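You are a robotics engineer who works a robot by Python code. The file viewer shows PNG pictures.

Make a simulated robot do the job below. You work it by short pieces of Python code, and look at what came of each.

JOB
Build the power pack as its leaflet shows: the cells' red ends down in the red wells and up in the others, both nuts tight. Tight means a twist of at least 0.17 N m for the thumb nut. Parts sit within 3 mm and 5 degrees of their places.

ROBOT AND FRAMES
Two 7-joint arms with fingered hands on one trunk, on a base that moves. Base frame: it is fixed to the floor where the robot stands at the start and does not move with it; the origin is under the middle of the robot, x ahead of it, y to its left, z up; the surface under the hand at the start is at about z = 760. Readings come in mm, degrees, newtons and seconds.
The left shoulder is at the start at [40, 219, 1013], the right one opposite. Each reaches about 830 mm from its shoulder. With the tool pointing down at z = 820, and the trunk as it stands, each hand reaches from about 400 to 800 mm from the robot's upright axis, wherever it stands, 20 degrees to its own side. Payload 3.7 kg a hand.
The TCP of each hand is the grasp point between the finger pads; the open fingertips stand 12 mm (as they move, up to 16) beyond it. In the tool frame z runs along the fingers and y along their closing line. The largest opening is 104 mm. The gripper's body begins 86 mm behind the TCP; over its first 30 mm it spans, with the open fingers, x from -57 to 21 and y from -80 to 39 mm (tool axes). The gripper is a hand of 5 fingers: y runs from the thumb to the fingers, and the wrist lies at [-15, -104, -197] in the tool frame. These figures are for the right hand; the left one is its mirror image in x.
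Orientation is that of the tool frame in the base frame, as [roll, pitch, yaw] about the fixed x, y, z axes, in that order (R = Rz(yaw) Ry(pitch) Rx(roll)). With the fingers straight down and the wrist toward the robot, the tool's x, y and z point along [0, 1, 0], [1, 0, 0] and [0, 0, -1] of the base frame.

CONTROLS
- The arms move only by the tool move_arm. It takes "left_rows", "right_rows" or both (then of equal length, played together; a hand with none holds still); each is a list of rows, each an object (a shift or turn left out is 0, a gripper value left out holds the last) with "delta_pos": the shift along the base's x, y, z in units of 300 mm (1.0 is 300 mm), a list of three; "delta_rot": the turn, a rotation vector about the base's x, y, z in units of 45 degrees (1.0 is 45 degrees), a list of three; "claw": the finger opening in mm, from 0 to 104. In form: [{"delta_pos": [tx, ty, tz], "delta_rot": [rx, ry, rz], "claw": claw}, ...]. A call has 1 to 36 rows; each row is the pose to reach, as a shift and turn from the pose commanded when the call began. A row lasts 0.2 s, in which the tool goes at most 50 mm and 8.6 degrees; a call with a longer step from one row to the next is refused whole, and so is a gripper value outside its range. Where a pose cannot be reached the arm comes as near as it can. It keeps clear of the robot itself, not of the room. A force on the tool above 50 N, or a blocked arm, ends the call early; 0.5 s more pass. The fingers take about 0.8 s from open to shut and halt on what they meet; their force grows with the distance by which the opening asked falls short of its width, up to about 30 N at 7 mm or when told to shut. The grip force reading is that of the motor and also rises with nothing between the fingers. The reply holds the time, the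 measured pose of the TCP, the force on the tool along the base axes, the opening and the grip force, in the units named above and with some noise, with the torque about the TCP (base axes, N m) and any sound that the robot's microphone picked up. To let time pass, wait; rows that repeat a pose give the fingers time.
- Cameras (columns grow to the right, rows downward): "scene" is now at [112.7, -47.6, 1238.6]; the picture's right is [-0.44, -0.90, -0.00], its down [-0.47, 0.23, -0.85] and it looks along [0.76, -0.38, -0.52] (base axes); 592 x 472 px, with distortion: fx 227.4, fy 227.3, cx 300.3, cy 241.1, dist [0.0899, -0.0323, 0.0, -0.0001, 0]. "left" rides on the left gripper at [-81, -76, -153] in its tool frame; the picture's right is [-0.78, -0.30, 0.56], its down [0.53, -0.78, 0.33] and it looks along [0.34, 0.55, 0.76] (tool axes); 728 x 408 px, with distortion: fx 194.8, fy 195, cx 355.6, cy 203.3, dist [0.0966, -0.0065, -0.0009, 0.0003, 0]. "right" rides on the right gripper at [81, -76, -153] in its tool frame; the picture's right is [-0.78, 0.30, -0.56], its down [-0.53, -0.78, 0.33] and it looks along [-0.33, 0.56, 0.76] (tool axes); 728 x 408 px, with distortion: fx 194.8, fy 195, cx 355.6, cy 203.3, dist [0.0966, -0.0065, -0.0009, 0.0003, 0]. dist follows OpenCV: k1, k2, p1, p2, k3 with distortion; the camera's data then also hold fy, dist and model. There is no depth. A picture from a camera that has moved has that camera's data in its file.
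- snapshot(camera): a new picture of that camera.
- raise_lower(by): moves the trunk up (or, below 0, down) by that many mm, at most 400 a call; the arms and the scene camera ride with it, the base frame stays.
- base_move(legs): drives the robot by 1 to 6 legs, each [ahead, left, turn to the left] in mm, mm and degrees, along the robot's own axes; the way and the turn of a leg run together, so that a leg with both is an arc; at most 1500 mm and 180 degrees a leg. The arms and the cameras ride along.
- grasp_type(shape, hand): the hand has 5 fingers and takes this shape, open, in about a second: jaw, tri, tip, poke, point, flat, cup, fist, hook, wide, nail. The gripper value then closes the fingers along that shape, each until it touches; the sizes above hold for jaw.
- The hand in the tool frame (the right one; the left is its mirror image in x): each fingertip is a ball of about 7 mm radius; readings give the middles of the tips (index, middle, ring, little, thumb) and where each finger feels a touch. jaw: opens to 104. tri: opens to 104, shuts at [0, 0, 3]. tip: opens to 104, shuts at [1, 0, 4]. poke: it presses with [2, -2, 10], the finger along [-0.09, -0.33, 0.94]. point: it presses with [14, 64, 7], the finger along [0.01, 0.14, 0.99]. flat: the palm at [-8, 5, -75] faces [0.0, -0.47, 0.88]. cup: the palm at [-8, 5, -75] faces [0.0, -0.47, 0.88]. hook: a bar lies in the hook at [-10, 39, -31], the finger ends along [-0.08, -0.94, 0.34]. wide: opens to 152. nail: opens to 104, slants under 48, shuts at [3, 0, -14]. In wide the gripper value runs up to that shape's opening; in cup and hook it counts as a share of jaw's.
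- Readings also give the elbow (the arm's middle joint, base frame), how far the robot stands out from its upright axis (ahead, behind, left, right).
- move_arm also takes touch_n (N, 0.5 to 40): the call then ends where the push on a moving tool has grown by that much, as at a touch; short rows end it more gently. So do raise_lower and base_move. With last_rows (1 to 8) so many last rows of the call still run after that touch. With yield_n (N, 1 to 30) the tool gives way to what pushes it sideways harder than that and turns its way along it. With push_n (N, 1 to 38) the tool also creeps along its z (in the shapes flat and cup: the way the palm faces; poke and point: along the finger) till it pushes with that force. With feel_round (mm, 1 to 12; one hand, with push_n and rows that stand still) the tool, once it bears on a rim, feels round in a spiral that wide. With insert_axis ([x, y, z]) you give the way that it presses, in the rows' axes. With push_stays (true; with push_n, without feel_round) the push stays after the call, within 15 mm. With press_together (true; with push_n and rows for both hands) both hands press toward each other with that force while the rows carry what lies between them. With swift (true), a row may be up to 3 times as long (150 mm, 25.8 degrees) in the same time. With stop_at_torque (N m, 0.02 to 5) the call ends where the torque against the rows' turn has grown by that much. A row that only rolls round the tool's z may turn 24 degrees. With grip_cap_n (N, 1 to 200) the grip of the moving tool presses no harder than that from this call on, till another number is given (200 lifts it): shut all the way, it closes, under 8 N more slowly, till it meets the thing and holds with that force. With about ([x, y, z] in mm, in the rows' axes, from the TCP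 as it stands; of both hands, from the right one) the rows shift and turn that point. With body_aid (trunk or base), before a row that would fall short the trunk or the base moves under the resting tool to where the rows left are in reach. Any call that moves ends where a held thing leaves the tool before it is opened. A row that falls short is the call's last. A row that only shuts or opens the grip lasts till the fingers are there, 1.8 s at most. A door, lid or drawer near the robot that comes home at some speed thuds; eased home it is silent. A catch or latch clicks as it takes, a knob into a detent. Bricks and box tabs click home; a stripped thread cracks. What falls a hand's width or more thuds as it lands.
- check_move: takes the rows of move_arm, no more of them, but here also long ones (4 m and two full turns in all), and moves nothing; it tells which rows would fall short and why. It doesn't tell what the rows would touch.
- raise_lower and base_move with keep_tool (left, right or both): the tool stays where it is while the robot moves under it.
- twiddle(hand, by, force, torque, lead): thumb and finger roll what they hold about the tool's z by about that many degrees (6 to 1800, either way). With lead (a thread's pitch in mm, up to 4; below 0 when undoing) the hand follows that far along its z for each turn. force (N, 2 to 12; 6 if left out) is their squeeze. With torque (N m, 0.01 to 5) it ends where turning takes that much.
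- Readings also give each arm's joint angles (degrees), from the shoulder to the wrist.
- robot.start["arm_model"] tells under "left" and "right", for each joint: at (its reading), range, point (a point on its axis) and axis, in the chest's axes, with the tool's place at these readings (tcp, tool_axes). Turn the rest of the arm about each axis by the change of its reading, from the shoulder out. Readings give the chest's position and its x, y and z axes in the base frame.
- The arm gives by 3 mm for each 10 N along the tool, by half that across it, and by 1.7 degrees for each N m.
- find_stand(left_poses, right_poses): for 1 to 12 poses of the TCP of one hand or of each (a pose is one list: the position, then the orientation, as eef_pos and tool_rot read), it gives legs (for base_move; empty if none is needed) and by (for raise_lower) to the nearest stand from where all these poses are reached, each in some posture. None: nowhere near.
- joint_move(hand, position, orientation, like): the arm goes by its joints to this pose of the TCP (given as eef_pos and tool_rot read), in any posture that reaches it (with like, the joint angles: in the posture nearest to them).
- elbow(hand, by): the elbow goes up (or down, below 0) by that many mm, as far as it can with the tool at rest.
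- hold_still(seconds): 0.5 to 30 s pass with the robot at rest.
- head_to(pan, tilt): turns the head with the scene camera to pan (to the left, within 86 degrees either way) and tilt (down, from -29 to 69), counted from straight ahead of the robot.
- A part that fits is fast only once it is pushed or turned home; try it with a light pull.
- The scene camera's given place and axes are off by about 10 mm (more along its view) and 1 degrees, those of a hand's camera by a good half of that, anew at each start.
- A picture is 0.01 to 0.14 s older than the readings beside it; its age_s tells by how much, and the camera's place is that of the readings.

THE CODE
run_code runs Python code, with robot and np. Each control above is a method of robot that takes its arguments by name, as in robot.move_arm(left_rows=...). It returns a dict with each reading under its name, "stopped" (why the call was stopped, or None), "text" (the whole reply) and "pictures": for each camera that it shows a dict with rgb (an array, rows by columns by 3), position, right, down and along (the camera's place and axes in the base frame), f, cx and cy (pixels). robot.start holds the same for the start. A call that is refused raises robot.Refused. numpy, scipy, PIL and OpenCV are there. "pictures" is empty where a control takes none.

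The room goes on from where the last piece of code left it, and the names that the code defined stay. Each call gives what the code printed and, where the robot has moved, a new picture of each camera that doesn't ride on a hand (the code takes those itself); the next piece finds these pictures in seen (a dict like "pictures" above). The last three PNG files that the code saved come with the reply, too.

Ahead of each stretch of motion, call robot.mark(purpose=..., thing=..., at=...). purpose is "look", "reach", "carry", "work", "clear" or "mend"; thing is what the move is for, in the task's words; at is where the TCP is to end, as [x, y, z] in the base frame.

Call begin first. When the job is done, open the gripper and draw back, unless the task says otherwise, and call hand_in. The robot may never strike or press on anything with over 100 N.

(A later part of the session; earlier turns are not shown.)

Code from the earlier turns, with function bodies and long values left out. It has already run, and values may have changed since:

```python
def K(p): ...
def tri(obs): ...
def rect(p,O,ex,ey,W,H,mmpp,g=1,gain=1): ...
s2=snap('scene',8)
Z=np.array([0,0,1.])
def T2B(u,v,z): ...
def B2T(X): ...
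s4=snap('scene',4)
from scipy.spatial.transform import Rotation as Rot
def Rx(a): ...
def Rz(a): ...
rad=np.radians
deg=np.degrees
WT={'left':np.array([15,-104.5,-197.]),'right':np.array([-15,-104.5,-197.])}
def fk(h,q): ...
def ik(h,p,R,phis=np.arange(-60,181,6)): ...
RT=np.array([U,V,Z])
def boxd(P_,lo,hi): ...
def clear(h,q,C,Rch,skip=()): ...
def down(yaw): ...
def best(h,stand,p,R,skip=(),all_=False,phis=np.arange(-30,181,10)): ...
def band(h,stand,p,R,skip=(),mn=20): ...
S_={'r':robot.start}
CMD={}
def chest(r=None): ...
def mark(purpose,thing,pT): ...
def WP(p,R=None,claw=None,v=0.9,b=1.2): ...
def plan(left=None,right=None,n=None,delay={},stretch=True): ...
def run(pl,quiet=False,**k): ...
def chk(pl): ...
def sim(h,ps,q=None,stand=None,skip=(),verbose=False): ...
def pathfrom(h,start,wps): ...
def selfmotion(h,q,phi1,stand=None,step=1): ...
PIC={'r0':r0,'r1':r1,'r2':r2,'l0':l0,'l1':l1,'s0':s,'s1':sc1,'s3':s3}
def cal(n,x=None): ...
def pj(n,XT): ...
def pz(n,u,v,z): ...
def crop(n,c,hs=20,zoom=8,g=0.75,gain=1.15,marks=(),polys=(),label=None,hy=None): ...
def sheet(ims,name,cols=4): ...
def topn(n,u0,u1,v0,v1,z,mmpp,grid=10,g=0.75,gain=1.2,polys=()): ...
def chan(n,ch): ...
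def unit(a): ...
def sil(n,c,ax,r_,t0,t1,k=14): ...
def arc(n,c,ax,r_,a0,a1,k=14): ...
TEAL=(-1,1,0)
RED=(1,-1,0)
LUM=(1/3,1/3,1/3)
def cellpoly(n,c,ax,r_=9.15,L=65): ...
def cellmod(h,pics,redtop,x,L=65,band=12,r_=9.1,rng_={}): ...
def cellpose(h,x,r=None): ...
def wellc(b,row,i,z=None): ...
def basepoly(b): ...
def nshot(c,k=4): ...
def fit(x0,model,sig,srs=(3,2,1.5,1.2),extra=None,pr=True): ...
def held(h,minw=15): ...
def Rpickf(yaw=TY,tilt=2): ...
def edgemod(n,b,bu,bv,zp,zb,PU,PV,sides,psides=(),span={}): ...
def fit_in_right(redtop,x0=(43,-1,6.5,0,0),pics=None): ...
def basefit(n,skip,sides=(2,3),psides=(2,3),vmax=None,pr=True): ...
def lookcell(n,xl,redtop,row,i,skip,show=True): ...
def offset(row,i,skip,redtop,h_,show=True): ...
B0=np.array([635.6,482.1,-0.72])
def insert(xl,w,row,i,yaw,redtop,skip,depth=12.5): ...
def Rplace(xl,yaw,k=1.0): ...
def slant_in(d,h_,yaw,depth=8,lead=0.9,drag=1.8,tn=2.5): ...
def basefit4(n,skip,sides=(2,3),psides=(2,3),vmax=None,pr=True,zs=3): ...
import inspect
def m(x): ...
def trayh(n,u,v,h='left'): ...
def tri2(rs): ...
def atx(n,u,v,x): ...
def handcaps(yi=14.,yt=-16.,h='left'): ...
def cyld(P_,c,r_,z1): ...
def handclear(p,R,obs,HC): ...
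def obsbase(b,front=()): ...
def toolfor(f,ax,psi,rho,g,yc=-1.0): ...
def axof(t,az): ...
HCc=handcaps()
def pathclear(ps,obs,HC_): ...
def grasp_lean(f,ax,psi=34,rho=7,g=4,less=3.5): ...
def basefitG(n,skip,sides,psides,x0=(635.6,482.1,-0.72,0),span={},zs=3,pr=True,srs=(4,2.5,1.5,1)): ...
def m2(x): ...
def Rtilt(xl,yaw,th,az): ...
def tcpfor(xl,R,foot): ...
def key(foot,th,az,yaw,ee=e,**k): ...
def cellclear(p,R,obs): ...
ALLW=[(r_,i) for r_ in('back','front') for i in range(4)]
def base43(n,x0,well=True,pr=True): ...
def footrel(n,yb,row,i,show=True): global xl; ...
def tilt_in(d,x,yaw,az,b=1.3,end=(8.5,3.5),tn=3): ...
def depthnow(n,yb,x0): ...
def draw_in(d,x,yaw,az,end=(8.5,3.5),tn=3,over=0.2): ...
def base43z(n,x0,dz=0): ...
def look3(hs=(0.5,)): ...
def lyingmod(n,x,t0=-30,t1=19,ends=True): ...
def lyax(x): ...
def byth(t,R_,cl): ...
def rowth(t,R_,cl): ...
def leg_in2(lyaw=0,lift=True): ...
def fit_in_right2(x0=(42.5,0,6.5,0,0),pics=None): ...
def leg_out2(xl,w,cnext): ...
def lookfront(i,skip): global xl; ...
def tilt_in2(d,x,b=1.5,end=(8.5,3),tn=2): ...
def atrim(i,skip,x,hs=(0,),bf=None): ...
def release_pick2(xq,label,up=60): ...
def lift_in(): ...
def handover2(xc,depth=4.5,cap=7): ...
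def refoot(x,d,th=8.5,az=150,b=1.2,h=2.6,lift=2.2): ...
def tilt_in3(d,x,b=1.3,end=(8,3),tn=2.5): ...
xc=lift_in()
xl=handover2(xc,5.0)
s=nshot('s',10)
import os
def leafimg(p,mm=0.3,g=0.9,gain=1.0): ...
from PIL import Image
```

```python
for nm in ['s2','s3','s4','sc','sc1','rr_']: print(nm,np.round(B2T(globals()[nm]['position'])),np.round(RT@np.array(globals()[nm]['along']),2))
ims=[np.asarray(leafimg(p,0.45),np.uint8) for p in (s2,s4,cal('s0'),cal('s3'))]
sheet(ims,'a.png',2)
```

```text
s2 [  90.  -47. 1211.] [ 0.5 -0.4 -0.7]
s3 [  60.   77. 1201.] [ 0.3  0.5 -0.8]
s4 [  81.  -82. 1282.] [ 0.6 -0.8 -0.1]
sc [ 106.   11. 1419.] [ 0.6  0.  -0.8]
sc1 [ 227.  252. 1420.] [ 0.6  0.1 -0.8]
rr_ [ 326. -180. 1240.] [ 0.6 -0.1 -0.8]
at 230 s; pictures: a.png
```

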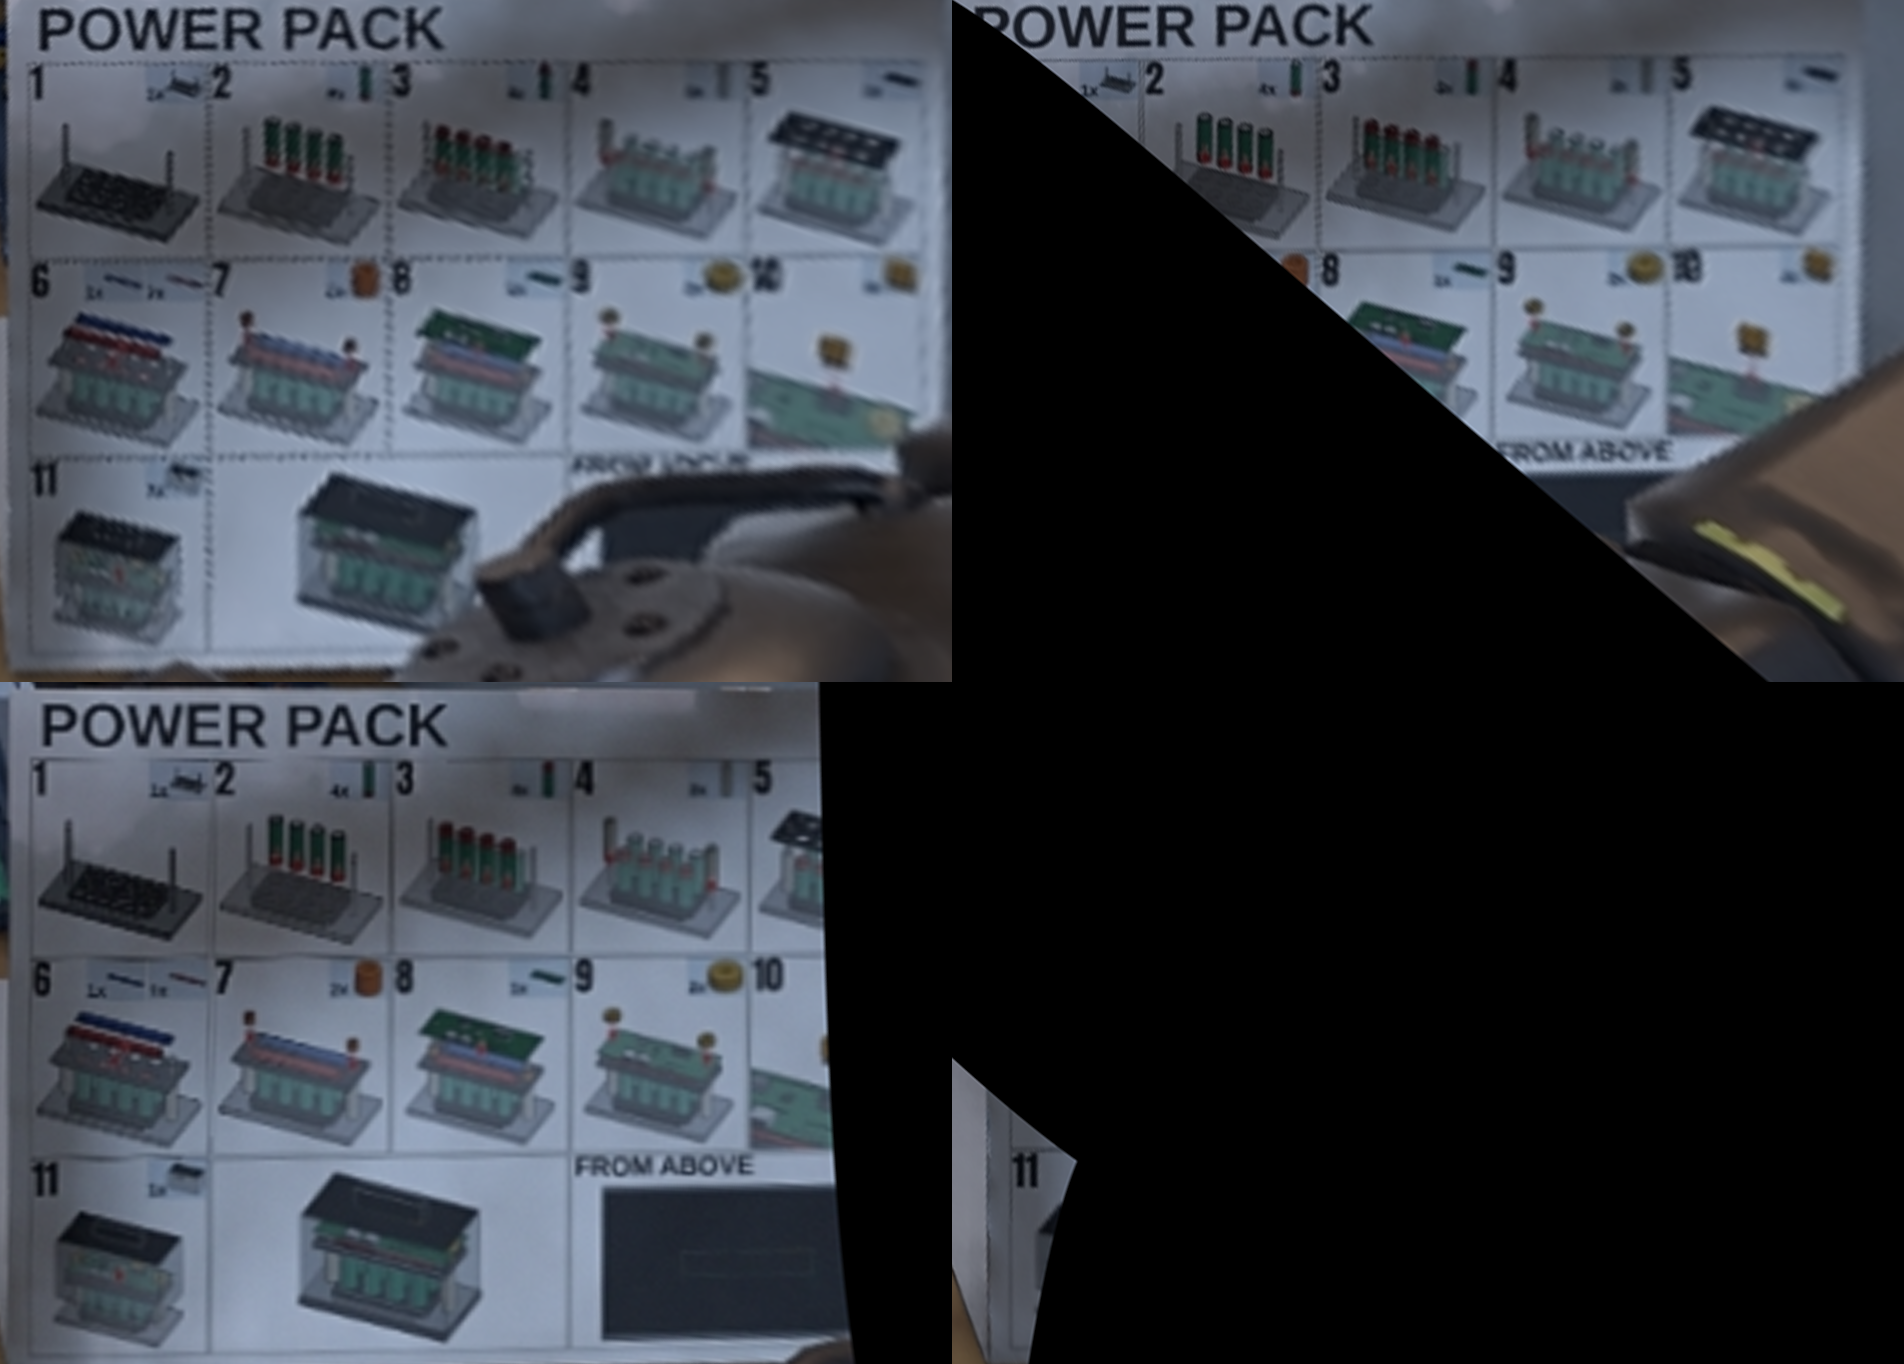

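```python
tasks=[('slv1',(578,-408,822),(-90,-60,-30,0)),('slv2',(578,-442,822),(-90,-60,-30,0)),('plate',(778,-365,778),(0,)),('pcb',(685,-355,778),(15,)),('red',(617,-450,778),(2,)),('blue',(795,-150,778),(2,)),
('sp1',(598,-290,777),(-90,-45,0)),('sp2',(775,-455,777),(-45,0)),('fuse',(715,-460,770),(-90,-45,0)),('nut',(725,-127,776),(-45,0,45)),('cover',(680,-217,885),(-90,90)),
('postL',(636,551,845),(-45,0,45,90)),('postLhi',(636,551,935),(0,45)),('postR',(635,412,845),(-45,0,45,90)),('mid',(636,482,840),(0,15))]
for st in [(125,231,28.6,1228),(160,160,25,1228),(160,160,10,1228),(160,100,10,1228),(160,250,0,1228)]:
    print(st)
    for nme,p,yaws in tasks:
        print('  %-7s'%nme,' '.join('%d:%s'%(yw_,band('right',st,p,down(yw_),skip=('table',),mn=15)[:22]) for yw_ in yaws))
```

```text
(125, 231, 28.6, 1228)
  slv1    -90:[105..180 c81] -60:[135..175 c41] -30:(none  11le11/180/46) 0:(none   3le11/180/ 1)
  slv2    -90:[105..180 c82] -60:[135..175 c40] -30:(none  10le11/180/26) 0:(none   1le10/180/ 5)
  plate   0:(none    ---   )
  pcb     15:(none    ---   )
  red     2:(none    ---   )
  blue    2:(none -19co14/120/59)
  sp1     -90:(none -20co14/140/38) -45:(none  -5co15/-30/33) 0:(none   5co15/170/44)
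  sp2     -45:(none    ---   ) 0:(none    ---   )
  fuse    -90:(none    ---   ) -45:(none    ---   ) 0:(none    ---   )
  nut     -45:(none   6co15/110/56) 0:(none  -7co14/130/58) 45:(none -21co14/120/60)
  cover   -90:[0..180 c43] 90:[55..140 c43]
  postL   -45:(none    ---   ) 0:[20..135 c102] 45:[0..140 c103] 90:[0..140 c117]
  postLhi 0:[20..145 c167] 45:[0..145 c181]
  postR   -45:[0..140 c103] 0:[20..135 c101] 45:[30..135 c102] 90:[0..135 c117]
  mid     0:[0..140 c99] 15:[0..140 c104]
(160, 160, 25, 1228)
  slv1    -90:[105..180 c70] -60:[130..170 c28] -30:(none  12le12/180/28) 0:(none   5le12/180/43)
  slv2    -90:[105..180 c62] -60:[130..175 c31] -30:(none  12le12/180/40) 0:(none   5le12/180/46)
  plate   0:[100..160 c35]
  pcb     15:[115..150 c41]
  red     2:[175..175 c24]
  blue    2:(none -19co14/ 90/65)
  sp1     -90:(none -20co14/130/31) -45:(none  -5co15/150/26) 0:(none   4co15/170/40)
  sp2     -45:[90..170 c73] 0:(none    ---   )
  fuse    -90:[100..160 c56] -45:[105..160 c73] 0:(none    ---   )
  nut     -45:(none   6co15/110/46) 0:(none  -7co14/110/47) 45:(none -21co14/100/59)
  cover   -90:[80..170 c43] 90:[75..180 c43]
  postL   -45:(none    ---   ) 0:(none    ---   ) 45:[45..110 c103] 90:(none    ---   )
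  postLhi 0:(none    ---   ) 45:[30..135 c181]
  postR   -45:[55..100 c103] 0:[5..140 c101] 45:[0..140 c102] 90:[0..135 c117]
  mid     0:[35..115 c99] 15:[15..135 c104]
(160, 160, 10, 1228)
  slv1    -90:[105..125 c47] -60:[130..175 c37] -30:(none  12le12/180/ 8) 0:(none   5le12/180/ 8)
  slv2    -90:[105..125 c44] -60:[130..175 c31] -30:(none  12le12/180/ 7) 0:(none   4le11/180/ 4)
  plate   0:[105..155 c35]
  pcb     15:[120..145 c41]
  red     2:(none   0le9/150/13)
  blue    2:(none -19co14/ 90/63)
  sp1     -90:(none -20co14/110/31) -45:(none  -5co15/130/11) 0:(none -14le10/130/46)
  sp2     -45:(none    ---   ) 0:(none    ---   )
  fuse    -90:(none    ---   ) -45:[105..155 c65] 0:(none    ---   )
  nut     -45:(none   6co15/100/45) 0:(none  -7co14/100/56) 45:(none -21co14/ 80/68)
  cover   -90:[80..125 c43] 90:[75..130 c43]
  postL   -45:(none    ---   ) 0:(none    ---   ) 45:(none    ---   ) 90:(none    ---   )
  postLhi 0:(none    ---   ) 45:(none    ---   )
  postR   -45:(none    ---   ) 0:[60..85 c101] 45:[10..140 c102] 90:[15..140 c117]
  mid     0:(none    ---   ) 15:(none    ---   )
(160, 100, 10, 1228)
  slv1    -90:[100..125 c55] -60:[125..140 c28] -30:(none   3le11/140/41) 0:(none   0le11/150/39)
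  slv2    -90:[105..125 c50] -60:[125..140 c25] -30:(none   5le11/150/33) 0:(none   1le11/160/26)
  plate   0:[100..145 c35]
  pcb     15:[115..140 c41]
  red     2:(none   0le9/140/16)
  blue    2:(none -19co14/ 80/67)
  sp1     -90:(none -20co14/110/29) -45:(none  -5co15/120/32) 0:(none  -7le10/130/15)
  sp2     -45:[100..150 c73] 0:(none    ---   )
  fuse    -90:[100..150 c56] -45:[105..145 c73] 0:[115..155 c56]
  nut     -45:(none   6co15/100/40) 0:(none  -7co14/ 90/54) 45:(none -21co14/ 90/68)
  cover   -90:[85..130 c43] 90:[75..130 c43]
  postL   -45:(none    ---   ) 0:(none    ---   ) 45:(none    ---   ) 90:(none    ---   )
  postLhi 0:(none    ---   ) 45:(none    ---   )
  postR   -45:(none    ---   ) 0:(none    ---   ) 45:[65..80 c97] 90:(none    ---   )
  mid     0:(none    ---   ) 15:(none    ---   )
(160, 250, 0, 1228)
  slv1    -90:[105..135 c45] -60:(none  11le10/130/12) -30:(none  -6le10/130/17) 0:(none  -8le10/140/13)
  slv2    -90:[105..140 c46] -60:(none  10le10/130/19) -30:(none  -3le10/140/ 6) 0:(none -10le10/150/12)
  plate   0:(none    ---   )
  pcb     15:(none    ---   )
  red     2:(none    ---   )
  blue    2:(none -19co14/110/37)
  sp1     -90:(none -20co14/110/43) -45:(none  -5co15/-30/21) 0:(none -14le10/140/ 4)
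  sp2     -45:(none    ---   ) 0:(none    ---   )
  fuse    -90:(none    ---   ) -45:(none    ---   ) 0:(none    ---   )
  nut     -45:(none   6co15/100/51) 0:(none  -7co14/100/59) 45:(none -21co14/ 90/41)
  cover   -90:[75..130 c43] 90:(none    ---   )
  postL   -45:(none    ---   ) 0:(none    ---   ) 45:(none    ---   ) 90:(none    ---   )
  postLhi 0:(none    ---   ) 45:(none    ---   )
  postR   -45:(none    ---   ) 0:[25..115 c101] 45:[5..140 c102] 90:[10..140 c117]
  mid     0:(none    ---   ) 15:(none 104bi14/ 70/ 1)
at 230 s; pictures: none, as the robot has not moved
```

```python
sheet([crop('r29',(290,130),150,4,hy=110,g=0.55,gain=1.4)],'a.png',1)
sheet([crop('r37',(250,150),150,4,hy=110,g=0.55,gain=1.4)],'b.png',1)
```

```text
at 230 s; pictures: a.png, b.png
```

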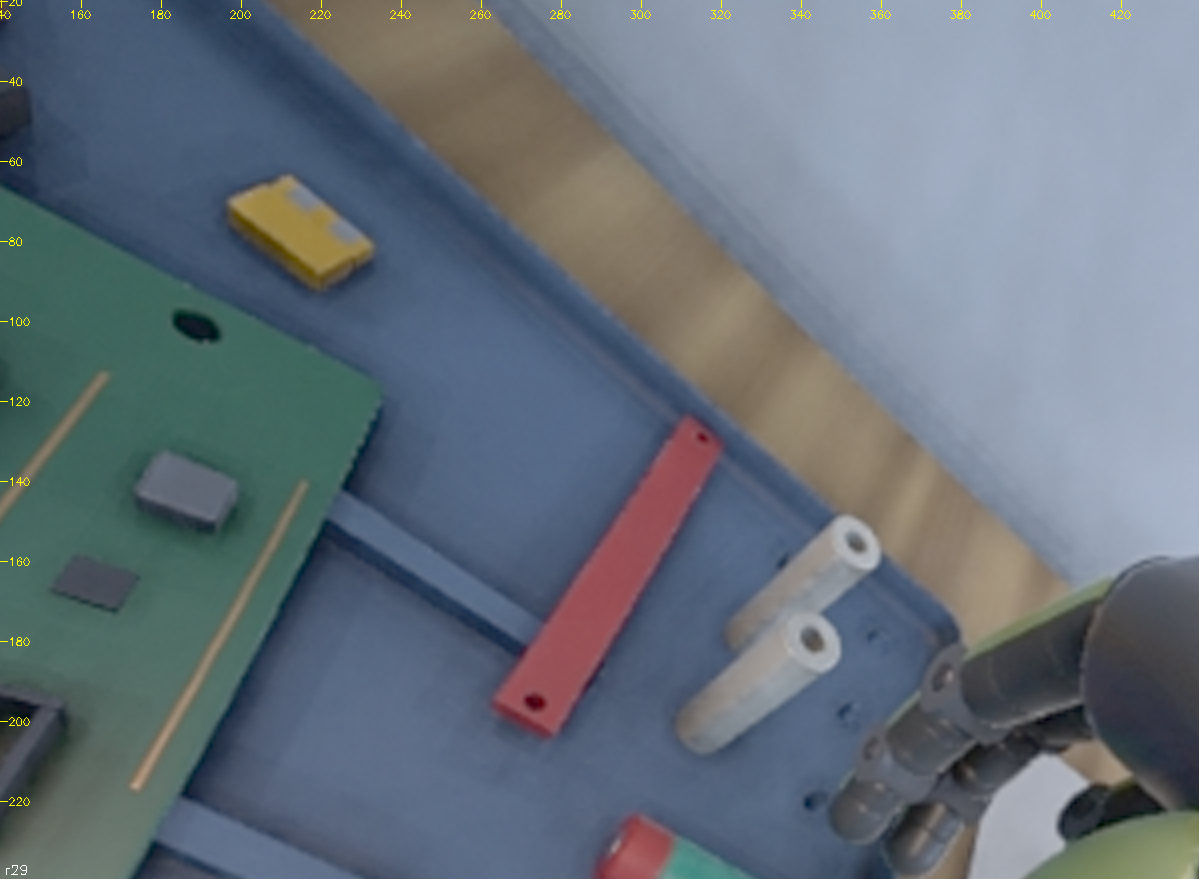

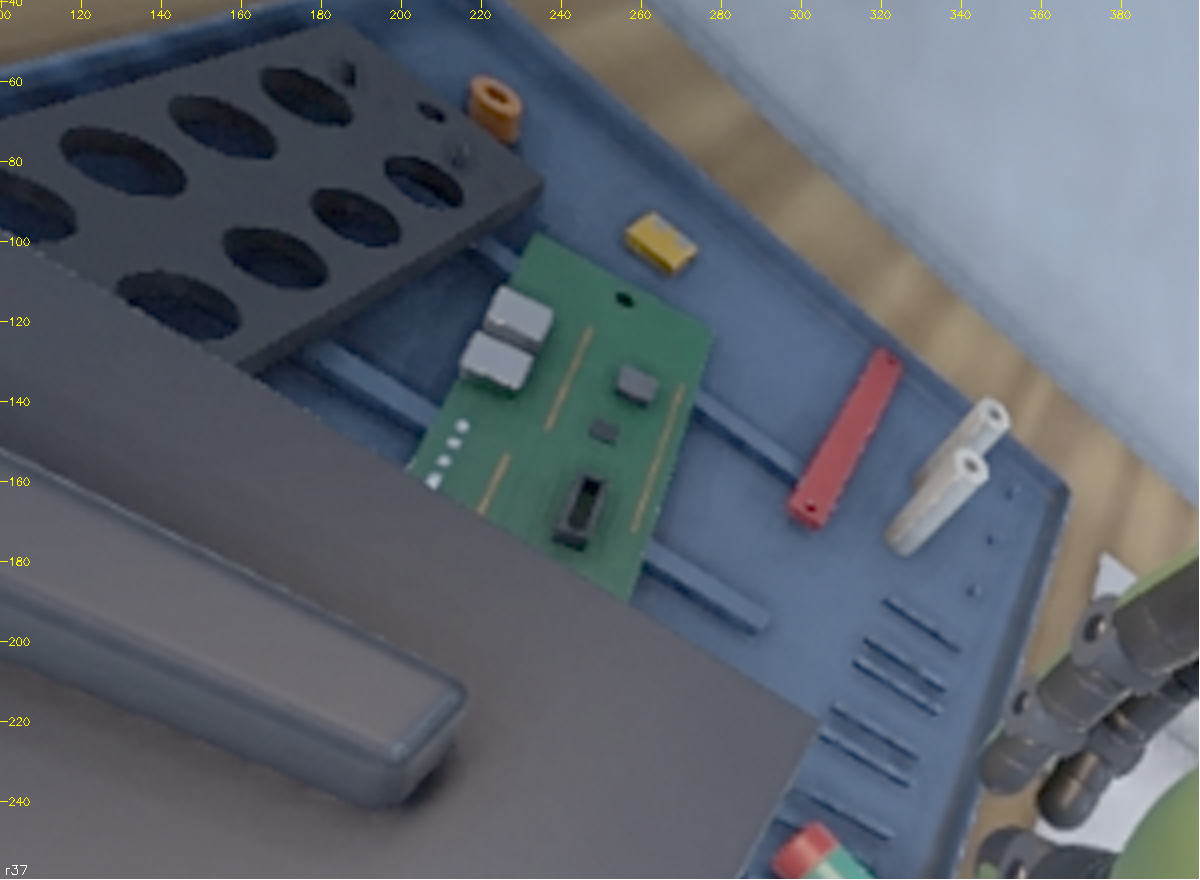

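```python
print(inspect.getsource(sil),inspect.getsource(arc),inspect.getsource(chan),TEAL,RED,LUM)
print(pz('r29',343,180.5,821),pz('r29',353.5,155,821),pz('r37',342.5,156,821),pz('r37',348,143,821))
for a in [((343,180.5),(342.5,156)),((353.5,155),(348,143))]:
    print(B2T(tri([(cal('r29'),*a[0]),(cal('r37'),*a[1])])[0]) if False else '')
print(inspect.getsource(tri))
```

```text
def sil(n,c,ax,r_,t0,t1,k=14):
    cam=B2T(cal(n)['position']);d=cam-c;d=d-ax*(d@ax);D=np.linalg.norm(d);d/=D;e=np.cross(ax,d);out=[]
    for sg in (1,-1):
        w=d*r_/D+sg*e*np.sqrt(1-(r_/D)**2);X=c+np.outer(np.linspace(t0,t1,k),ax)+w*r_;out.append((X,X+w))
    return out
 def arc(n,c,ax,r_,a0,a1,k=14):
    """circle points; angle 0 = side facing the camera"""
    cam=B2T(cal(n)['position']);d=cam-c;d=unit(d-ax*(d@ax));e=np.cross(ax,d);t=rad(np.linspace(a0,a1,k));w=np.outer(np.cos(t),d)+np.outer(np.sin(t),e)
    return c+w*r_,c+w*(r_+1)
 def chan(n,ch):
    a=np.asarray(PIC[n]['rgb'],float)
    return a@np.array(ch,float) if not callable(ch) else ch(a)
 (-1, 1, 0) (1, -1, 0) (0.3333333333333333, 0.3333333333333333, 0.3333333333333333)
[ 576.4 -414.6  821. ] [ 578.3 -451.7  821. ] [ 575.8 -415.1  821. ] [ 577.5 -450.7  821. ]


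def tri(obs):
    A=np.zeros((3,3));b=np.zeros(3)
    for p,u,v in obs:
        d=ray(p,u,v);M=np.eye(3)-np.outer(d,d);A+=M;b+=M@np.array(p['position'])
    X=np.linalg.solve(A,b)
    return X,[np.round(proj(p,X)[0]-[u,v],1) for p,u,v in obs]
at 230 s; pictures: none, as the robot has not moved
```

```python
BRT=(1,0.5,-0.5)
def tubemod(n,c,ax,r_,L,bore=3.1,foot=True,t0=None,ch=BRT,top=True,far=True,t1=-3):
    o=[(n,X,Xo,ch,1,12) for X,Xo in sil(n,c,ax,r_,t0 or -L+4,t1)]
    if top:
        if far: o.append((n,*arc(n,c,ax,r_-0.2,110,250),ch,1,10))
        o.append((n,*arc(n,c,ax,bore,-70,70,8),LUM,-1,10))
    if foot: o.append((n,*arc(n,c-ax*L,ax,r_,-70,70),ch,1,10))
    return o
pics=['r29','r30','r37']
def m(x):
    o=[]
    for k,n in enumerate(pics):
        off=x[8+3*k:11+3*k]
        o+=tubemod(n,np.r_[x[0:2],x[4]]+off,Z,x[5],x[4]-x[6],x[7],far=False)
        o+=tubemod(n,np.r_[x[2:4],x[4]]+off,Z,x[5],x[4]-x[6],x[7],foot=False,t0=-22)
    return o
xs=fit([576,-415,578,-451,821,6.5,763.5,3]+[0]*9,m,[5,5,5,5,8,2,1,1]+[1]*9,srs=(5,3,2,1.2))
sheet([crop(n,pj(n,np.r_[xs[0],xs[1]-15,800])[0],45,7,hy=45,polys=sum([cellpoly(n,np.r_[xs[j:j+2],xs[4]]+xs[8+3*k:11+3*k],Z,xs[5],xs[4]-xs[6]) for j in (0,2)],[])) for k,n in enumerate(pics)],'a.png',3)
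```

```text
fit [576.55, -416.1, 577.61, -452.52, 820.23, 7.66, 763.98, 3.44, 0.33, -0.14, 0.1, 0.35, 0.35, 0.51, -0.67, -0.32, -0.14] sd [0.62, 1.0, 0.62, 1.22, 0.74, 0.07, 0.91, 0.18, 0.58, 0.7, 0.69, 0.58, 0.71, 0.6, 0.59, 0.8, 0.73] n 292/300 med 0.06
at 230 s; pictures: a.png
```

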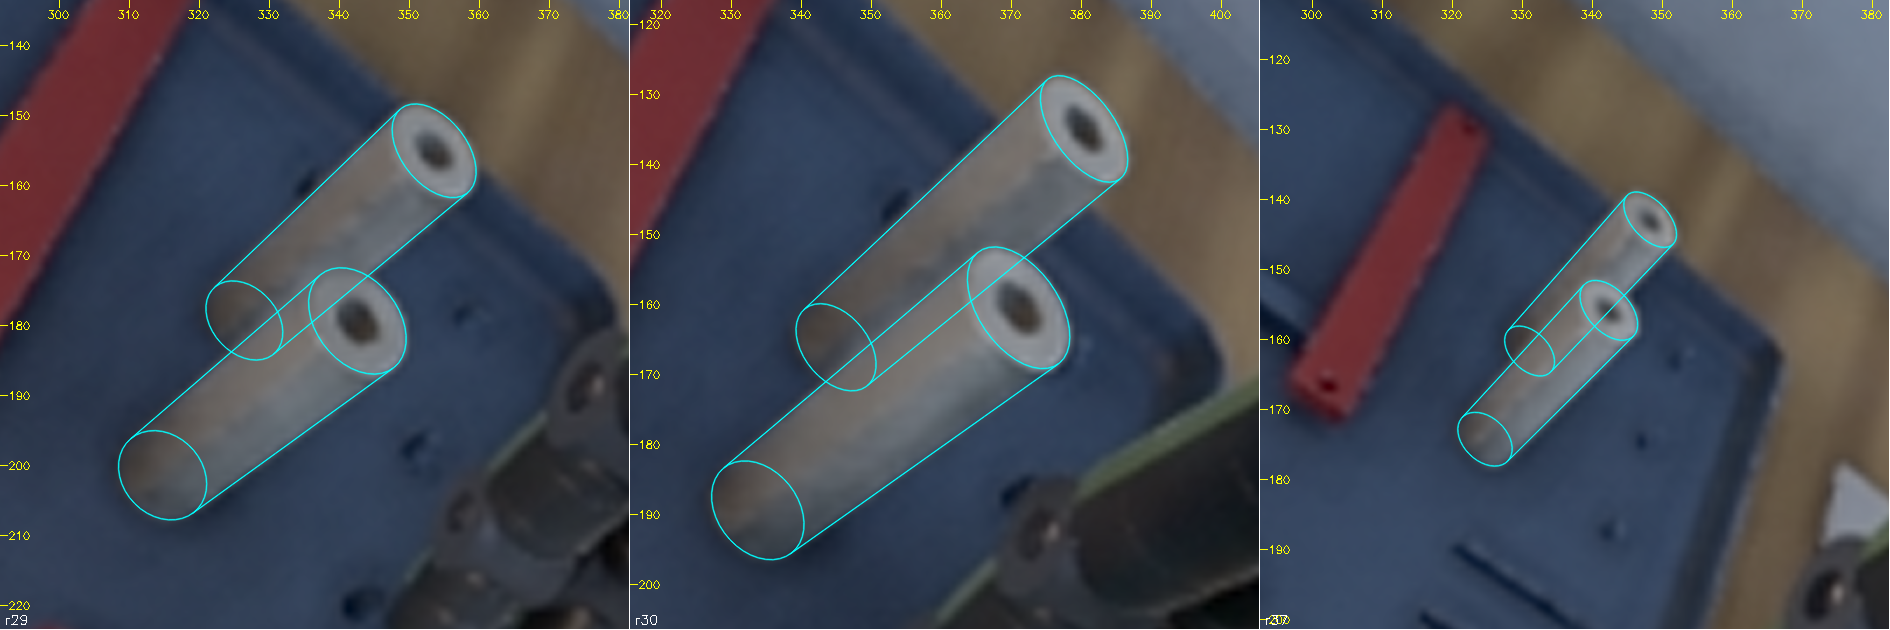

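```python
STN=(126,231,28.6,1227.5);Cn=np.array([126,231,1227.5]);Rn=Rz(rad(28.6))
camR=np.array([[-0.78,-0.30,0.56],[0.53,-0.78,0.33],[0.34,0.55,0.76]]);camP=np.array([-81,-76,-153.])
SEE=np.array([[636,551,828],[636,551,925],[635,412,828],[635,412,925],[606,560,830],[606,404,830],[666,560,835],[666,404,835]],float)
HN,HP,HR=handcaps(17,-19)
KO=[([560,370,700],[730,625,1100]),([470,330,960],[680,670,1250])]
def parkcost(x,pr=False):
    p=x[:3];R=Rot.from_rotvec(x[3:6]).as_matrix()@down(-20);cam=p+R@camP
    D=(SEE-cam)@R;Q=D@camR.T
    if Q[:,2].min()<20: return 1e4-Q[:,2].min()
    a=Q[:,:2]/Q[:,2:];r2=(a**2).sum(1,keepdims=True);px=a*(1+0.0966*r2-0.0065*r2**2)*195+[355.6,203.3]
    c=np.maximum(0,np.abs(px-[364,204])-[310,175]).sum()*0.5
    dn=D/np.linalg.norm(D,axis=1)[:,None];V_=HP-camP;oc=(np.linalg.norm(np.cross(V_[None],dn[:,None]),axis=2)-HR).min();c+=max(0,8-oc)*2
    W=np.vstack([p+HP@R.T,p+np.array([[15,-75,-155],[15,-45,-115],[12,-10,-85],[-81,-76,-153],[15,-104,-197]])@R.T]);rr=np.r_[HR,42,42,35,28,50]
    ko=min((boxd(W,lo,hi)-rr).min() for lo,hi in KO);c+=max(0,15-ko)*3
    sol=[(clear('left',q,Cn,Rn),q,m_) for ph,q,m_ in ik('left',Rn.T@(p-Cn),Rn.T@R,[x[6]])]
    if not sol: return c+2000+np.linalg.norm(p+R@WT['left']-[55,442,1228])*.3
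    cl,q,m_=min(sol,key=lambda s:np.abs(s[1]-qrel).max());low=(W[:,2]-rr).min()
    c+=max(0,45-cl[0])*3+max(0,20-m_)*3+max(0,800-low)*3
    d=np.linalg.norm(SEE[[0,2]]+[0,0,35]-cam,axis=1);el=deg(np.arcsin((cam[2]-863)/d[0]))
    c+=0.25*d.sum()+1.0*abs(el-8)+0.12*np.linalg.norm(q-qrel)
    if pr: print('tcp',p,'cam',cam,'d',d,'el %.0f'%el,'px',np.round(px[:4]).tolist(),'occ %.0f ko %.0f low %.0f'%(oc,ko,low),cl,np.round(q),'z',R[:,2],'y',R[:,1])
    return c
qrel=np.array([70,20,-86,66,96,-42,-40.])
from scipy.optimize import minimize
rng=np.random.default_rng(0);res=[]
for k in range(10):
    x0=np.r_[np.array([640,700,850])+rng.normal(0,25,3),rng.normal(0,0.5,3),rng.uniform(40,90)]
    sc_=np.array([20,20,20,.2,.2,.2,10])
    o=minimize(lambda z:parkcost(x0+z*sc_),np.zeros(7),method='Nelder-Mead',options=dict(maxfev=700,initial_simplex=np.vstack([np.zeros(7),np.eye(7)*1.5])))
    res.append((o.fun,x0+o.x*sc_))
res.sort(key=lambda t:t[0])
for f_,x_ in res[:5]: print('%.0f'%f_,end=' ');parkcost(x_,True)
```

```text
176 tcp [605.3 699.9 876.2] cam [432.1 688.2 951. ] d [261.  353.8] el 20 px [[482.0, 193.0], [448.0, 114.0], [599.0, 123.0], [579.0, 29.0]] occ 65 ko 15 low 854 (np.float64(45.000052960892845), 'bin', 16) [ 45.  30. -46.  46. 139. -44. -92.] z [ 0.6 -0.3 -0.7] y [ 0.7 -0.2  0.7]
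176 tcp [591.2 663.7 846.6] cam [436.9 696.  951. ] d [261.5 357.2] el 20 px [[395.0, 174.0], [351.0, 110.0], [446.0, 109.0], [417.0, 41.0]] occ 36 ko 15 low 828 (np.float64(45.001064678137894), 'bin', 14) [ 57.  24. -61.  29. 132. -63. -96.] z [ 0.3 -0.3 -0.9] y [ 0.7 -0.6  0.5]
179 tcp [633.  699.9 892.7] cam [453.3 708.6 950.8] d [256.7 358.7] el 20 px [[488.0, 184.0], [435.0, 115.0], [569.0, 101.0], [525.0, 27.0]] occ 66 ko 15 low 871 (np.float64(45.114704467301394), 'bin', 16) [  58.   21.  -52.   22.  144.  -61. -110.] z [ 0.6 -0.3 -0.7] y [ 0.6 -0.4  0.7]
182 tcp [616.9 660.2 840.9] cam [ 535.9  713.  1003.4] d [236.6 346.6] el 36 px [[441.0, 249.0], [531.0, 206.0], [539.0, 275.0], [673.0, 249.0]] occ 46 ko 15 low 825 (np.float64(45.05530150240173), 'bin', 14) [ 57.  19. -61.  23. 128. -52. -21.] z [ 0.2 -0.8 -0.6] y [ 0.9  0.3 -0.1]
183 tcp [621.9 658.9 830.5] cam [577.  731.4 999.3] d [233.6 352. ] el 36 px [[437.0, 275.0], [562.0, 297.0], [517.0, 326.0], [674.0, 378.0]] occ 38 ko 15 low 808 (np.float64(45.00002491911859), 'bin', 13) [ 60.  18. -70.  22. 124. -50.  10.] z [ 0.3 -0.8 -0.5] y [ 0.7  0.5 -0.5]
at 230 s; pictures: none, as the robot has not moved
```

```python
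xp=res[0][1];PARK=(xp[:3].copy(),Rot.from_rotvec(xp[3:6]).as_matrix()@down(-20))
SL=[np.array([576.6,-416.1,820.2]),np.array([577.6,-452.5,820.2])]
Rs=Rx(rad(-3))@down(-90)
skip=ALLW
xl0=xl.copy();xl0[3]=0.035
w=wellc(B0,'front',2);L_,_=leg_out2(xl0,w+[3,1.2,0],None)
pR,RR=CMD['right'];hov=SL[0]+[0,2,30]
R_=[WP(pR-RR[:,2]*30,v=0.6),WP((660,-120,975),Rz(rad(-55))@Rx(rad(8))@down(0)),WP(hov+[8,30,95],Rs),WP(hov,Rs,20,v=0.6)]
pl=plan(left=L_,right=R_,stretch=False,delay={'left':1})
sim('left',pl['left']);q=sim('right',pl['right'],verbose=3)
OB=obsbase(B0,(0,1,3));print(pathclear(pl['left'],OB,HCc)[0],min(cellclear(p_,R__,OB) for p_,R__,c_ in pl['left']))
chk(pl)
```

```text
sim left 19 rows: clr 87 bin16 @16 lim 14@0 err 0.1 dq 12 end [68, 20, -90, 68, 97, -35, -37] phi 84
    0 [ 660.   112.  1014.1] [ 26 107 -52 127  34 -15 115] phi 117 89 shelf5 err 0.0
    3 [ 660.    33.9 1011.9] [ 26 116 -55 130  39 -26 121] phi 123 85 shelf5 err 0.0
    6 [660.  -46.  992.8] [ 22 118 -53 129  45 -44 126] phi 127 91 shelf5 err 0.0
    9 [ 653.4 -138.3  973.6] [ 17 117 -52 122  52 -58 129] phi 130 96 shelf5 err 0.0
    12 [ 618.5 -265.3  958.6] [ 16 121 -65 111  60 -51 130] phi 142 100 shelf5 err 0.0
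    15 [ 584.7 -384.2  922.4] [ 14 115 -76  90  70 -45 124] phi 152 91 shelf5 err 0.0
    18 [ 576.6 -414.1  850.2] [ 13 103 -81  78  68 -39 127] phi 157 83 leaf10 err 0.0
 sim right 19 rows: clr 83 leaf10 @18 lim 13@4 err 0.0 dq 8 end [13, 103, -81, 78, 68, -39, 127] phi 157
(7.977780298197009, 'f1', 'ttip', 16) (6.078408975538345, 'b2')
19 rows; every row is in reach
at 230 s; pictures: scene
```

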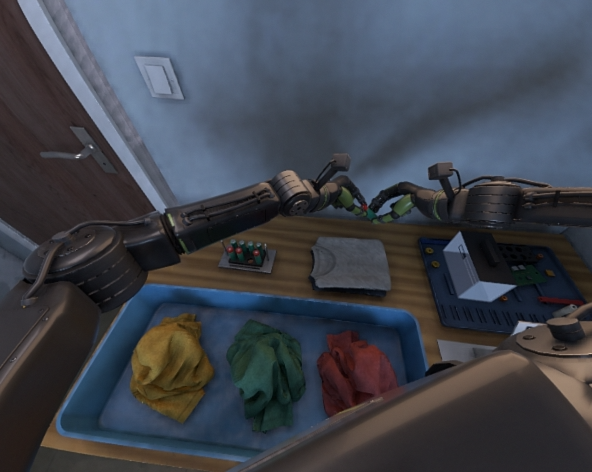

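```python
for pv,yw_ in ((412,25),(551,35)):
    ps=pathfrom('right',(hov,Rs),[WP(hov+[8,20,110],Rs),WP((665,-130,1000),down(-55)),WP((660,200,1000),down(-10)),WP((636,pv,945),down(yw_)),WP((636,pv,840),down(yw_))])
    sim('right',ps,q,verbose=4)
```

```text
0 [ 577.5 -411.9  862.1] [ 13 105 -81  80  68 -40 127] phi 156 89 leaf10 err 0.0
    4 [ 607.1 -320.2  971.3] [ 15 122 -67 102  69 -50 121] phi 146 103 shelf5 err 0.1
    8 [ 656.4 -152.5  995.8] [ 11 119 -43 118  63 -64 119] phi 130 107 shelf5 err 0.1
    12 [ 662.7   23.5 1000. ] [-24 107   9 128  57 -81 115] phi 111 129 shelf5 err 0.0
    16 [658.6 199.9 996.2] [-50 136  33 124  61 -67 121] phi 128 198 wall15 err 0.0
    20 [640.7 370.4 954.4] [-65 147  41 111  47 -39 113] phi 128 197 bin14 err 22.4
    24 [636. 412. 840.] [-66 147  29 107   6 -18 146] phi 138 182 bin14 err 127.4
 sim right 25 rows: clr 89 leaf10 @0 lim 0@20 err 127.4 dq 21 end [-66, 147, 29, 107, 6, -18, 146] phi 138
    0 [ 577.5 -411.9  862.1] [ 13 105 -81  80  68 -40 127] phi 156 89 leaf10 err 0.0
    4 [ 607.2 -320.   971.4] [ 15 122 -67 102  69 -50 121] phi 146 103 shelf5 err 0.1
    8 [ 656.5 -152.   995.8] [ 11 119 -43 118  63 -64 119] phi 130 107 shelf5 err 0.1
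    12 [ 662.7   24.2 1000. ] [-24 107   9 128  57 -81 115] phi 112 129 shelf5 err 0.0
    16 [659.2 200.9 997.6] [-50 137  33 124  62 -67 121] phi 128 198 wall15 err 0.0
    20 [648.  375.5 972.5] [-64 147  43 110  53 -42 112] phi 127 194 wall15 err 23.4
    24 [636.7 541.  925.7] [-66 147  43 100  27 -12 122] phi 127 177 wall15 err 165.2
 sim right 28 rows: clr 89 leaf10 @0 lim 0@20 err 226.5 dq 20 end [-66, 147, 39, 101, 26, -12, 122] phi 130
at 230 s; pictures: none, as the robot has not moved
```

```python
def sols(h,st,p,R,phis):
    for c_,ph,q_,m_ in best(h,st,p,R,('table',),all_=True,phis=phis): print('   phi',ph,np.round(q_).astype(int).tolist(),'%.0f %s%d'%c_,'m %.0f'%m_)
for nme,p,R in (('slv1',(576.6,-416,817),Rs),('slv2',(577.6,-452,817),Rs),('mid',(665,-130,1000),down(-55)),('H',(660,120,1000),down(-20)),('postR',(635,412,935),down(20)),('postL',(636,551,840),down(35))):
    print(nme);sols('right',STN,p,R,np.arange(60,161,15))
```

```text
slv1
   phi 60 [-31, 45, 50, 73, 13, -76, 78] -45 leaf8 m 35
   phi 60 [149, 135, -130, 73, 13, -76, 78] -45 leaf8 m 12
   phi 75 [-41, 50, 45, 73, 22, -73, 87] -32 leaf8 m 25
   phi 75 [-41, 50, 45, 73, -158, 73, -93] -32 leaf8 m 6
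   phi 75 [139, 130, -135, 73, 22, -73, 87] -32 leaf8 m 12
   phi 75 [139, 130, -135, 73, -158, 73, -93] -32 leaf8 m 6
   phi 90 [-50, 57, 40, 73, 31, -69, 96] -11 leaf8 m 16
   phi 90 [-50, 57, 40, 73, -149, 69, -84] -11 leaf8 m 15
   phi 90 [130, 123, -140, 73, 31, -69, 96] -11 leaf8 m 7
   phi 90 [130, 123, -140, 73, -149, 69, -84] -11 leaf8 m 7
   phi 105 [-61, 64, 37, 73, 39, -64, 104] 12 leaf8 m 5
   phi 105 [-61, 64, 37, 73, -141, 64, -76] 12 leaf8 m 5
   phi 105 [119, 116, -143, 73, 39, -64, 104] 12 leaf8 m 4
   phi 105 [119, 116, -143, 73, -141, 64, -76] 12 leaf8 m 4
   phi 120 [106, 110, -143, 73, 48, -57, 112] 28 leaf9 m 4
   phi 120 [106, 110, -143, 73, -132, 57, -68] 28 leaf9 m 4
   phi 135 [86, 103, -136, 73, 55, -50, 119] 45 leaf9 m 11
   phi 135 [86, 103, -136, 73, -125, 50, -61] 45 leaf9 m 11
   phi 150 [46, 98, -109, 73, 62, -42, 126] 62 leaf9 m 38
   phi 150 [46, 98, -109, 73, -118, 42, -54] 62 leaf9 m 38
slv2
   phi 60 [-30, 48, 51, 63, 14, -70, 74] -42 leaf8 m 36
   phi 60 [150, 132, -129, 63, 14, -70, 74] -42 leaf8 m 15
   phi 75 [-39, 53, 45, 63, 24, -67, 82] -28 leaf8 m 27
   phi 75 [-39, 53, 45, 63, -156, 67, -98] -28 leaf8 m 8
   phi 75 [141, 127, -135, 63, 24, -67, 82] -28 leaf8 m 12
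   phi 75 [141, 127, -135, 63, -156, 67, -98] -28 leaf8 m 8
   phi 90 [-48, 59, 39, 63, 33, -64, 90] -9 leaf8 m 18
   phi 90 [-48, 59, 39, 63, -147, 64, -90] -9 leaf8 m 17
   phi 90 [132, 121, -141, 63, 33, -64, 90] -9 leaf8 m 6
   phi 90 [132, 121, -141, 63, -147, 64, -90] -9 leaf8 m 6
   phi 105 [-57, 65, 35, 63, 42, -59, 97] 11 leaf8 m 9
   phi 105 [-57, 65, 35, 63, -138, 59, -83] 11 leaf8 m 9
   phi 105 [123, 115, -145, 63, 42, -59, 97] 11 leaf8 m 2
   phi 105 [123, 115, -145, 63, -138, 59, -83] 11 leaf8 m 2
   phi 135 [97, 103, -146, 63, 60, -46, 110] 43 leaf9 m 1
   phi 135 [97, 103, -146, 63, -120, 46, -70] 43 leaf9 m 1
   phi 150 [66, 97, -129, 63, 68, -39, 116] 57 leaf9 m 18
   phi 150 [66, 97, -129, 63, -112, 39, -64] 57 leaf9 m 18
mid
   phi 60 [-20, 60, 37, 119, 30, -111, 78] 5 leaf5 m 4
   phi 60 [-20, 60, 37, 119, -150, 111, -102] 5 leaf5 m 4
   phi 60 [160, 120, -143, 119, 30, -111, 78] 5 leaf5 m 4
   phi 60 [160, 120, -143, 119, -150, 111, -102] 5 leaf5 m 4
   phi 75 [-40, 70, 46, 119, 41, -103, 89] 59 leaf5 m 12
   phi 75 [-40, 70, 46, 119, -139, 103, -91] 59 leaf5 m 12
   phi 75 [140, 110, -134, 119, 41, -103, 89] 59 leaf5 m 12
   phi 75 [140, 110, -134, 119, -139, 103, -91] 59 leaf5 m 12
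   phi 90 [102, 104, -106, 119, 49, -94, 99] 120 leaf5 m 21
   phi 90 [102, 104, -106, 119, -131, 94, -81] 120 leaf5 m 21
   phi 105 [50, 105, -64, 119, 56, -83, 107] 88 shelf5 m 25
   phi 105 [50, 105, -64, 119, -124, 83, -73] 88 shelf5 m 25
   phi 120 [19, 112, -42, 119, 61, -72, 114] 91 shelf5 m 25
   phi 120 [19, 112, -42, 119, -119, 72, -66] 91 shelf5 m 25
   phi 135 [2, 122, -36, 119, 65, -60, 121] 127 shelf5 m 25
   phi 135 [2, 122, -36, 119, -115, 60, -59] 127 shelf5 m 25
   phi 150 [170, 48, 145, 119, 68, -48, 127] 164 wall16 m 0
   phi 150 [170, 48, 145, 119, -112, 48, -53] 164 wall16 m 0
   phi 150 [-10, 132, -35, 119, 68, -48, 127] 164 wall16 m 15
   phi 150 [-10, 132, -35, 119, -112, 48, -53] 164 wall16 m 15
H
   phi 60 [30, 56, -25, 128, 31, -115, 81] 18 leaf5 m 0
   phi 60 [30, 56, -25, 128, -149, 115, -99] 18 leaf5 m 0
   phi 75 [46, 67, -46, 128, 41, -107, 93] 74 leaf5 m 8
   phi 75 [46, 67, -46, 128, -139, 107, -87] 74 leaf5 m 8
   phi 90 [80, 72, -86, 128, 49, -97, 103] 132 leaf3 m 16
   phi 90 [80, 72, -86, 128, -131, 97, -77] 132 leaf3 m 16
   phi 105 [118, 68, -129, 128, 54, -86, 111] 174 leaf2 m 16
   phi 105 [118, 68, -129, 128, -126, 86, -69] 174 leaf2 m 16
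   phi 105 [-62, 112, 51, 128, 54, -86, 111] 174 leaf2 m 4
   phi 105 [-62, 112, 51, 128, -126, 86, -69] 174 leaf2 m 4
   phi 120 [-44, 122, 27, 128, 59, -74, 119] 195 shelf5 m 16
   phi 120 [-44, 122, 27, 128, -121, 74, -61] 195 shelf5 m 16
   phi 135 [-37, 134, 14, 128, 62, -62, 127] 199 wall15 m 13
   phi 135 [-37, 134, 14, 128, -118, 62, -53] 199 wall15 m 13
   phi 150 [-34, 147, 5, 128, 63, -50, 134] 199 wall15 m 0
   phi 150 [-34, 147, 5, 128, -117, 50, -46] 199 wall15 m 0
postR
   phi 60 [56, 25, -63, 100, 25, -92, 68] 129 leaf3 m 23
   phi 60 [56, 25, -63, 100, -155, 92, -112] 129 leaf3 m 9
   phi 75 [67, 28, -79, 100, 34, -86, 78] 148 leaf2 m 29
   phi 75 [67, 28, -79, 100, -146, 86, -102] 148 leaf2 m 18
   phi 90 [80, 29, -95, 100, 42, -78, 88] 171 bin14 m 37
   phi 90 [80, 29, -95, 100, -138, 78, -92] 171 bin14 m 26
   phi 105 [92, 26, -111, 100, 49, -70, 96] 171 bin14 m 36
   phi 105 [92, 26, -111, 100, -131, 70, -84] 171 bin14 m 33
   phi 120 [103, 21, -125, 100, 55, -60, 105] 171 bin14 m 22
   phi 120 [103, 21, -125, 100, -125, 60, -75] 171 bin14 m 22
   phi 135 [111, 14, -138, 100, 59, -50, 112] 171 bin14 m 9
   phi 135 [111, 14, -138, 100, -121, 50, -68] 171 bin14 m 9
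postL
   phi 60 [58, 3, -72, 60, 25, -63, 55] 100 bin16 m 26
   phi 60 [58, 3, -72, 60, -155, 63, -125] 100 bin16 m 9
   phi 75 [65, 4, -85, 60, 34, -59, 63] 100 bin16 m 27
   phi 75 [65, 4, -85, 60, -146, 59, -117] 100 bin16 m 18
   phi 90 [72, 4, -99, 60, 43, -54, 70] 100 bin16 m 27
   phi 90 [72, 4, -99, 60, -137, 54, -110] 100 bin16 m 27
   phi 105 [79, 2, -112, 60, 51, -49, 77] 100 bin16 m 25
   phi 105 [79, 2, -112, 60, -129, 49, -103] 100 bin16 m 25
   phi 120 [85, -2, -126, 60, 60, -42, 83] 100 bin16 m 21
   phi 120 [85, -2, -126, 60, -120, 42, -97] 100 bin16 m 21
   phi 135 [91, -7, -138, 60, 68, -35, 89] 100 bin16 m 9
   phi 135 [91, -7, -138, 60, -112, 35, -91] 100 bin16 m 9
at 230 s; pictures: none, as the robot has not moved
```

```python
q0=np.array(S_['r']['right_joint angles']);Cc,Rcc=chest()
for ph in (108,104,100,96):
    qq=selfmotion('right',q0,ph)[-1];print('phi',ph,np.round(qq),'elbow dz %.0f'%(fk('right',qq)[3][2]-fk('right',q0)[3][2]))
    q=sim('right',pl['right'],qq)
    for pv,yw_ in ((412,20),(551,35)):
        ps=pathfrom('right',(hov,Rs),[WP(hov+[8,20,110],Rs),WP((665,-130,1000),down(-55)),WP((660,200,1000),down(-10)),WP((636,pv,945),down(yw_)),WP((636,pv,840),down(yw_))])
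        q2=sim('right',ps,q)
    ps=pathfrom('right',(np.array([636,551,840.]),down(35)),[WP((636,551,945)),WP((660,200,1000),down(-10)),WP((665,-130,1000),down(-55)),WP(hov+[8,-16,110],Rs),WP(hov+[0,-36,0],Rs)])
    sim('right',ps,q2)
```

```text
phi 108 [ 50. 101. -73. 127.  44. -21. 101.] elbow dz -28
 sim right 19 rows: clr 69 shelf5 @13 lim 13@4 err 0.1 dq 8 end [41, 103, -100, 78, 63, -46, 123] phi 146
 sim right 25 rows: clr 69 shelf5 @3 lim 8@16 err 0.1 dq 8 end [52, 25, -74, 92, 21, -78, 74] phi 66
 sim right 28 rows: clr 69 shelf5 @3 lim 7@16 err 0.1 dq 10 end [60, 3, -75, 60, 27, -62, 57] phi 64
 sim right 29 rows: clr 71 shelf5 @24 lim 7@10 err 0.1 dq 9 end [38, 101, -101, 69, 70, -39, 116] phi 151
phi 104 [ 68. 101. -88. 127.  49. -23.  94.] elbow dz -45
 sim right 19 rows: clr 69 leaf10 @18 lim 13@4 err 0.1 dq 8 end [61, 105, -113, 78, 59, -50, 119] phi 138
 sim right 25 rows: clr 69 shelf5 @4 lim 13@15 err 0.1 dq 8 end [61, 26, -85, 92, 26, -75, 82] phi 77
 sim right 28 rows: clr 69 shelf5 @4 lim 13@15 err 0.1 dq 10 end [65, 4, -85, 60, 34, -60, 63] phi 75
 sim right 29 rows: clr 68 shelf5 @23 lim 13@11 err 0.1 dq 9 end [60, 103, -115, 69, 66, -44, 113] phi 143
phi 100 [  86.  101. -104.  127.   52.  -26.   88.] elbow dz -63
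 sim right 19 rows: clr 58 leaf9 @18 lim 13@4 err 0.0 dq 8 end [82, 108, -124, 78, 53, -56, 114] phi 126
 sim right 25 rows: clr 63 leaf9 @0 lim 15@13 err 0.1 dq 9 end [69, 26, -98, 92, 32, -71, 90] phi 89
 sim right 28 rows: clr 63 leaf9 @0 lim 15@13 err 0.1 dq 10 end [71, 4, -96, 60, 41, -56, 68] phi 87
 sim right 29 rows: clr 58 leaf9 @28 lim 16@13 err 0.1 dq 10 end [83, 107, -128, 69, 58, -51, 108] phi 130
phi 96 [ 102.  102. -117.  127.   55.  -29.   84.] elbow dz -80
 sim right 19 rows: clr 41 leaf9 @18 lim 13@4 err 0.1 dq 8 end [100, 113, -131, 78, 46, -63, 108] phi 113
 sim right 25 rows: clr 47 leaf9 @0 lim 15@13 err 0.1 dq 9 end [77, 25, -108, 92, 36, -67, 96] phi 98
 sim right 28 rows: clr 47 leaf9 @0 lim 15@13 err 0.1 dq 10 end [75, 3, -105, 60, 46, -52, 73] phi 96
 sim right 29 rows: clr 41 leaf9 @28 lim 14@28 err 0.1 dq 10 end [104, 112, -133, 69, 49, -58, 101] phi 114
at 230 s; pictures: none, as the robot has not moved
```

```python
mark('carry','eighth cell into its front well',pl['left'][-1][0]-[0,0,18])
r=run(pl)
if not r['stopped']:
    n=nshot('l',6)
    y=basefit4(n,skip,vmax=-14)
    x=fit(xl0,lambda x:cellmod('left',[n],True,x),[0.6,0.6,0.4,.1,.1],srs=(4,3,2,1.2))
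    ct,ax=cellpose('left',x);w=wellc(y[:3],'front',2)+[0,0,y[3]];print(ct-ax*65-w,ax*100)
    sheet([crop(n,pj(n,ct-ax*65)[0]+[0,-5],70,9,hy=50,g=0.6,gain=1.3,polys=cellpoly(n,ct,ax)+[pj(n,P_+[0,0,y[3]]) for P_ in basepoly(y[:3])[:10]])],'a.png',1)
```

```text
t 234.5 chest [ 124.8  231.6 1225.5] hd 28.6 ['left_touch: [[0.7, 8.8, 4.3], -, -, -, [-1.1, -9.5, 3.6]]', "left joints allow a turn about the tool's z of: [50.0, 0.0]", "right joints allow a turn about the tool's z of: [70.0, -120.0]"]
  left [617.2 472.5 852.6] err [-1.5  0.4  0.6] [0.3 0.5 0.1] F [-0.  -0.4 -0.5] w 11.7 g 6.8 | q [68, 20, -90, 69, 96, -36, -35] phi 85 clr 88 bin16
  right [ 577.2 -411.7  850.2] err [0.6 2.4 0. ] [-0.3 -0.3  0.2] F [-0.6 -0.1 -1.2] w 19.6 g 0.0 | q [14, 104, -82, 79, 67, -40, 128] phi 156 clr 81 leaf10
fit [636.0, 483.76, -0.72, -0.52] sd [1.0, 0.56, 0.15, 1.86] n 24/29 med 0.08
fit [-2.83, -2.71, -2.75, 0.02, 0.01] sd [0.26, 0.28, 0.36, 0.01, 0.01] n 53/70 med 0.08
[ 0.3 -1.1 10.5] [-12.7   5.5  99. ]
at 235 s; pictures: scene, a.png
```

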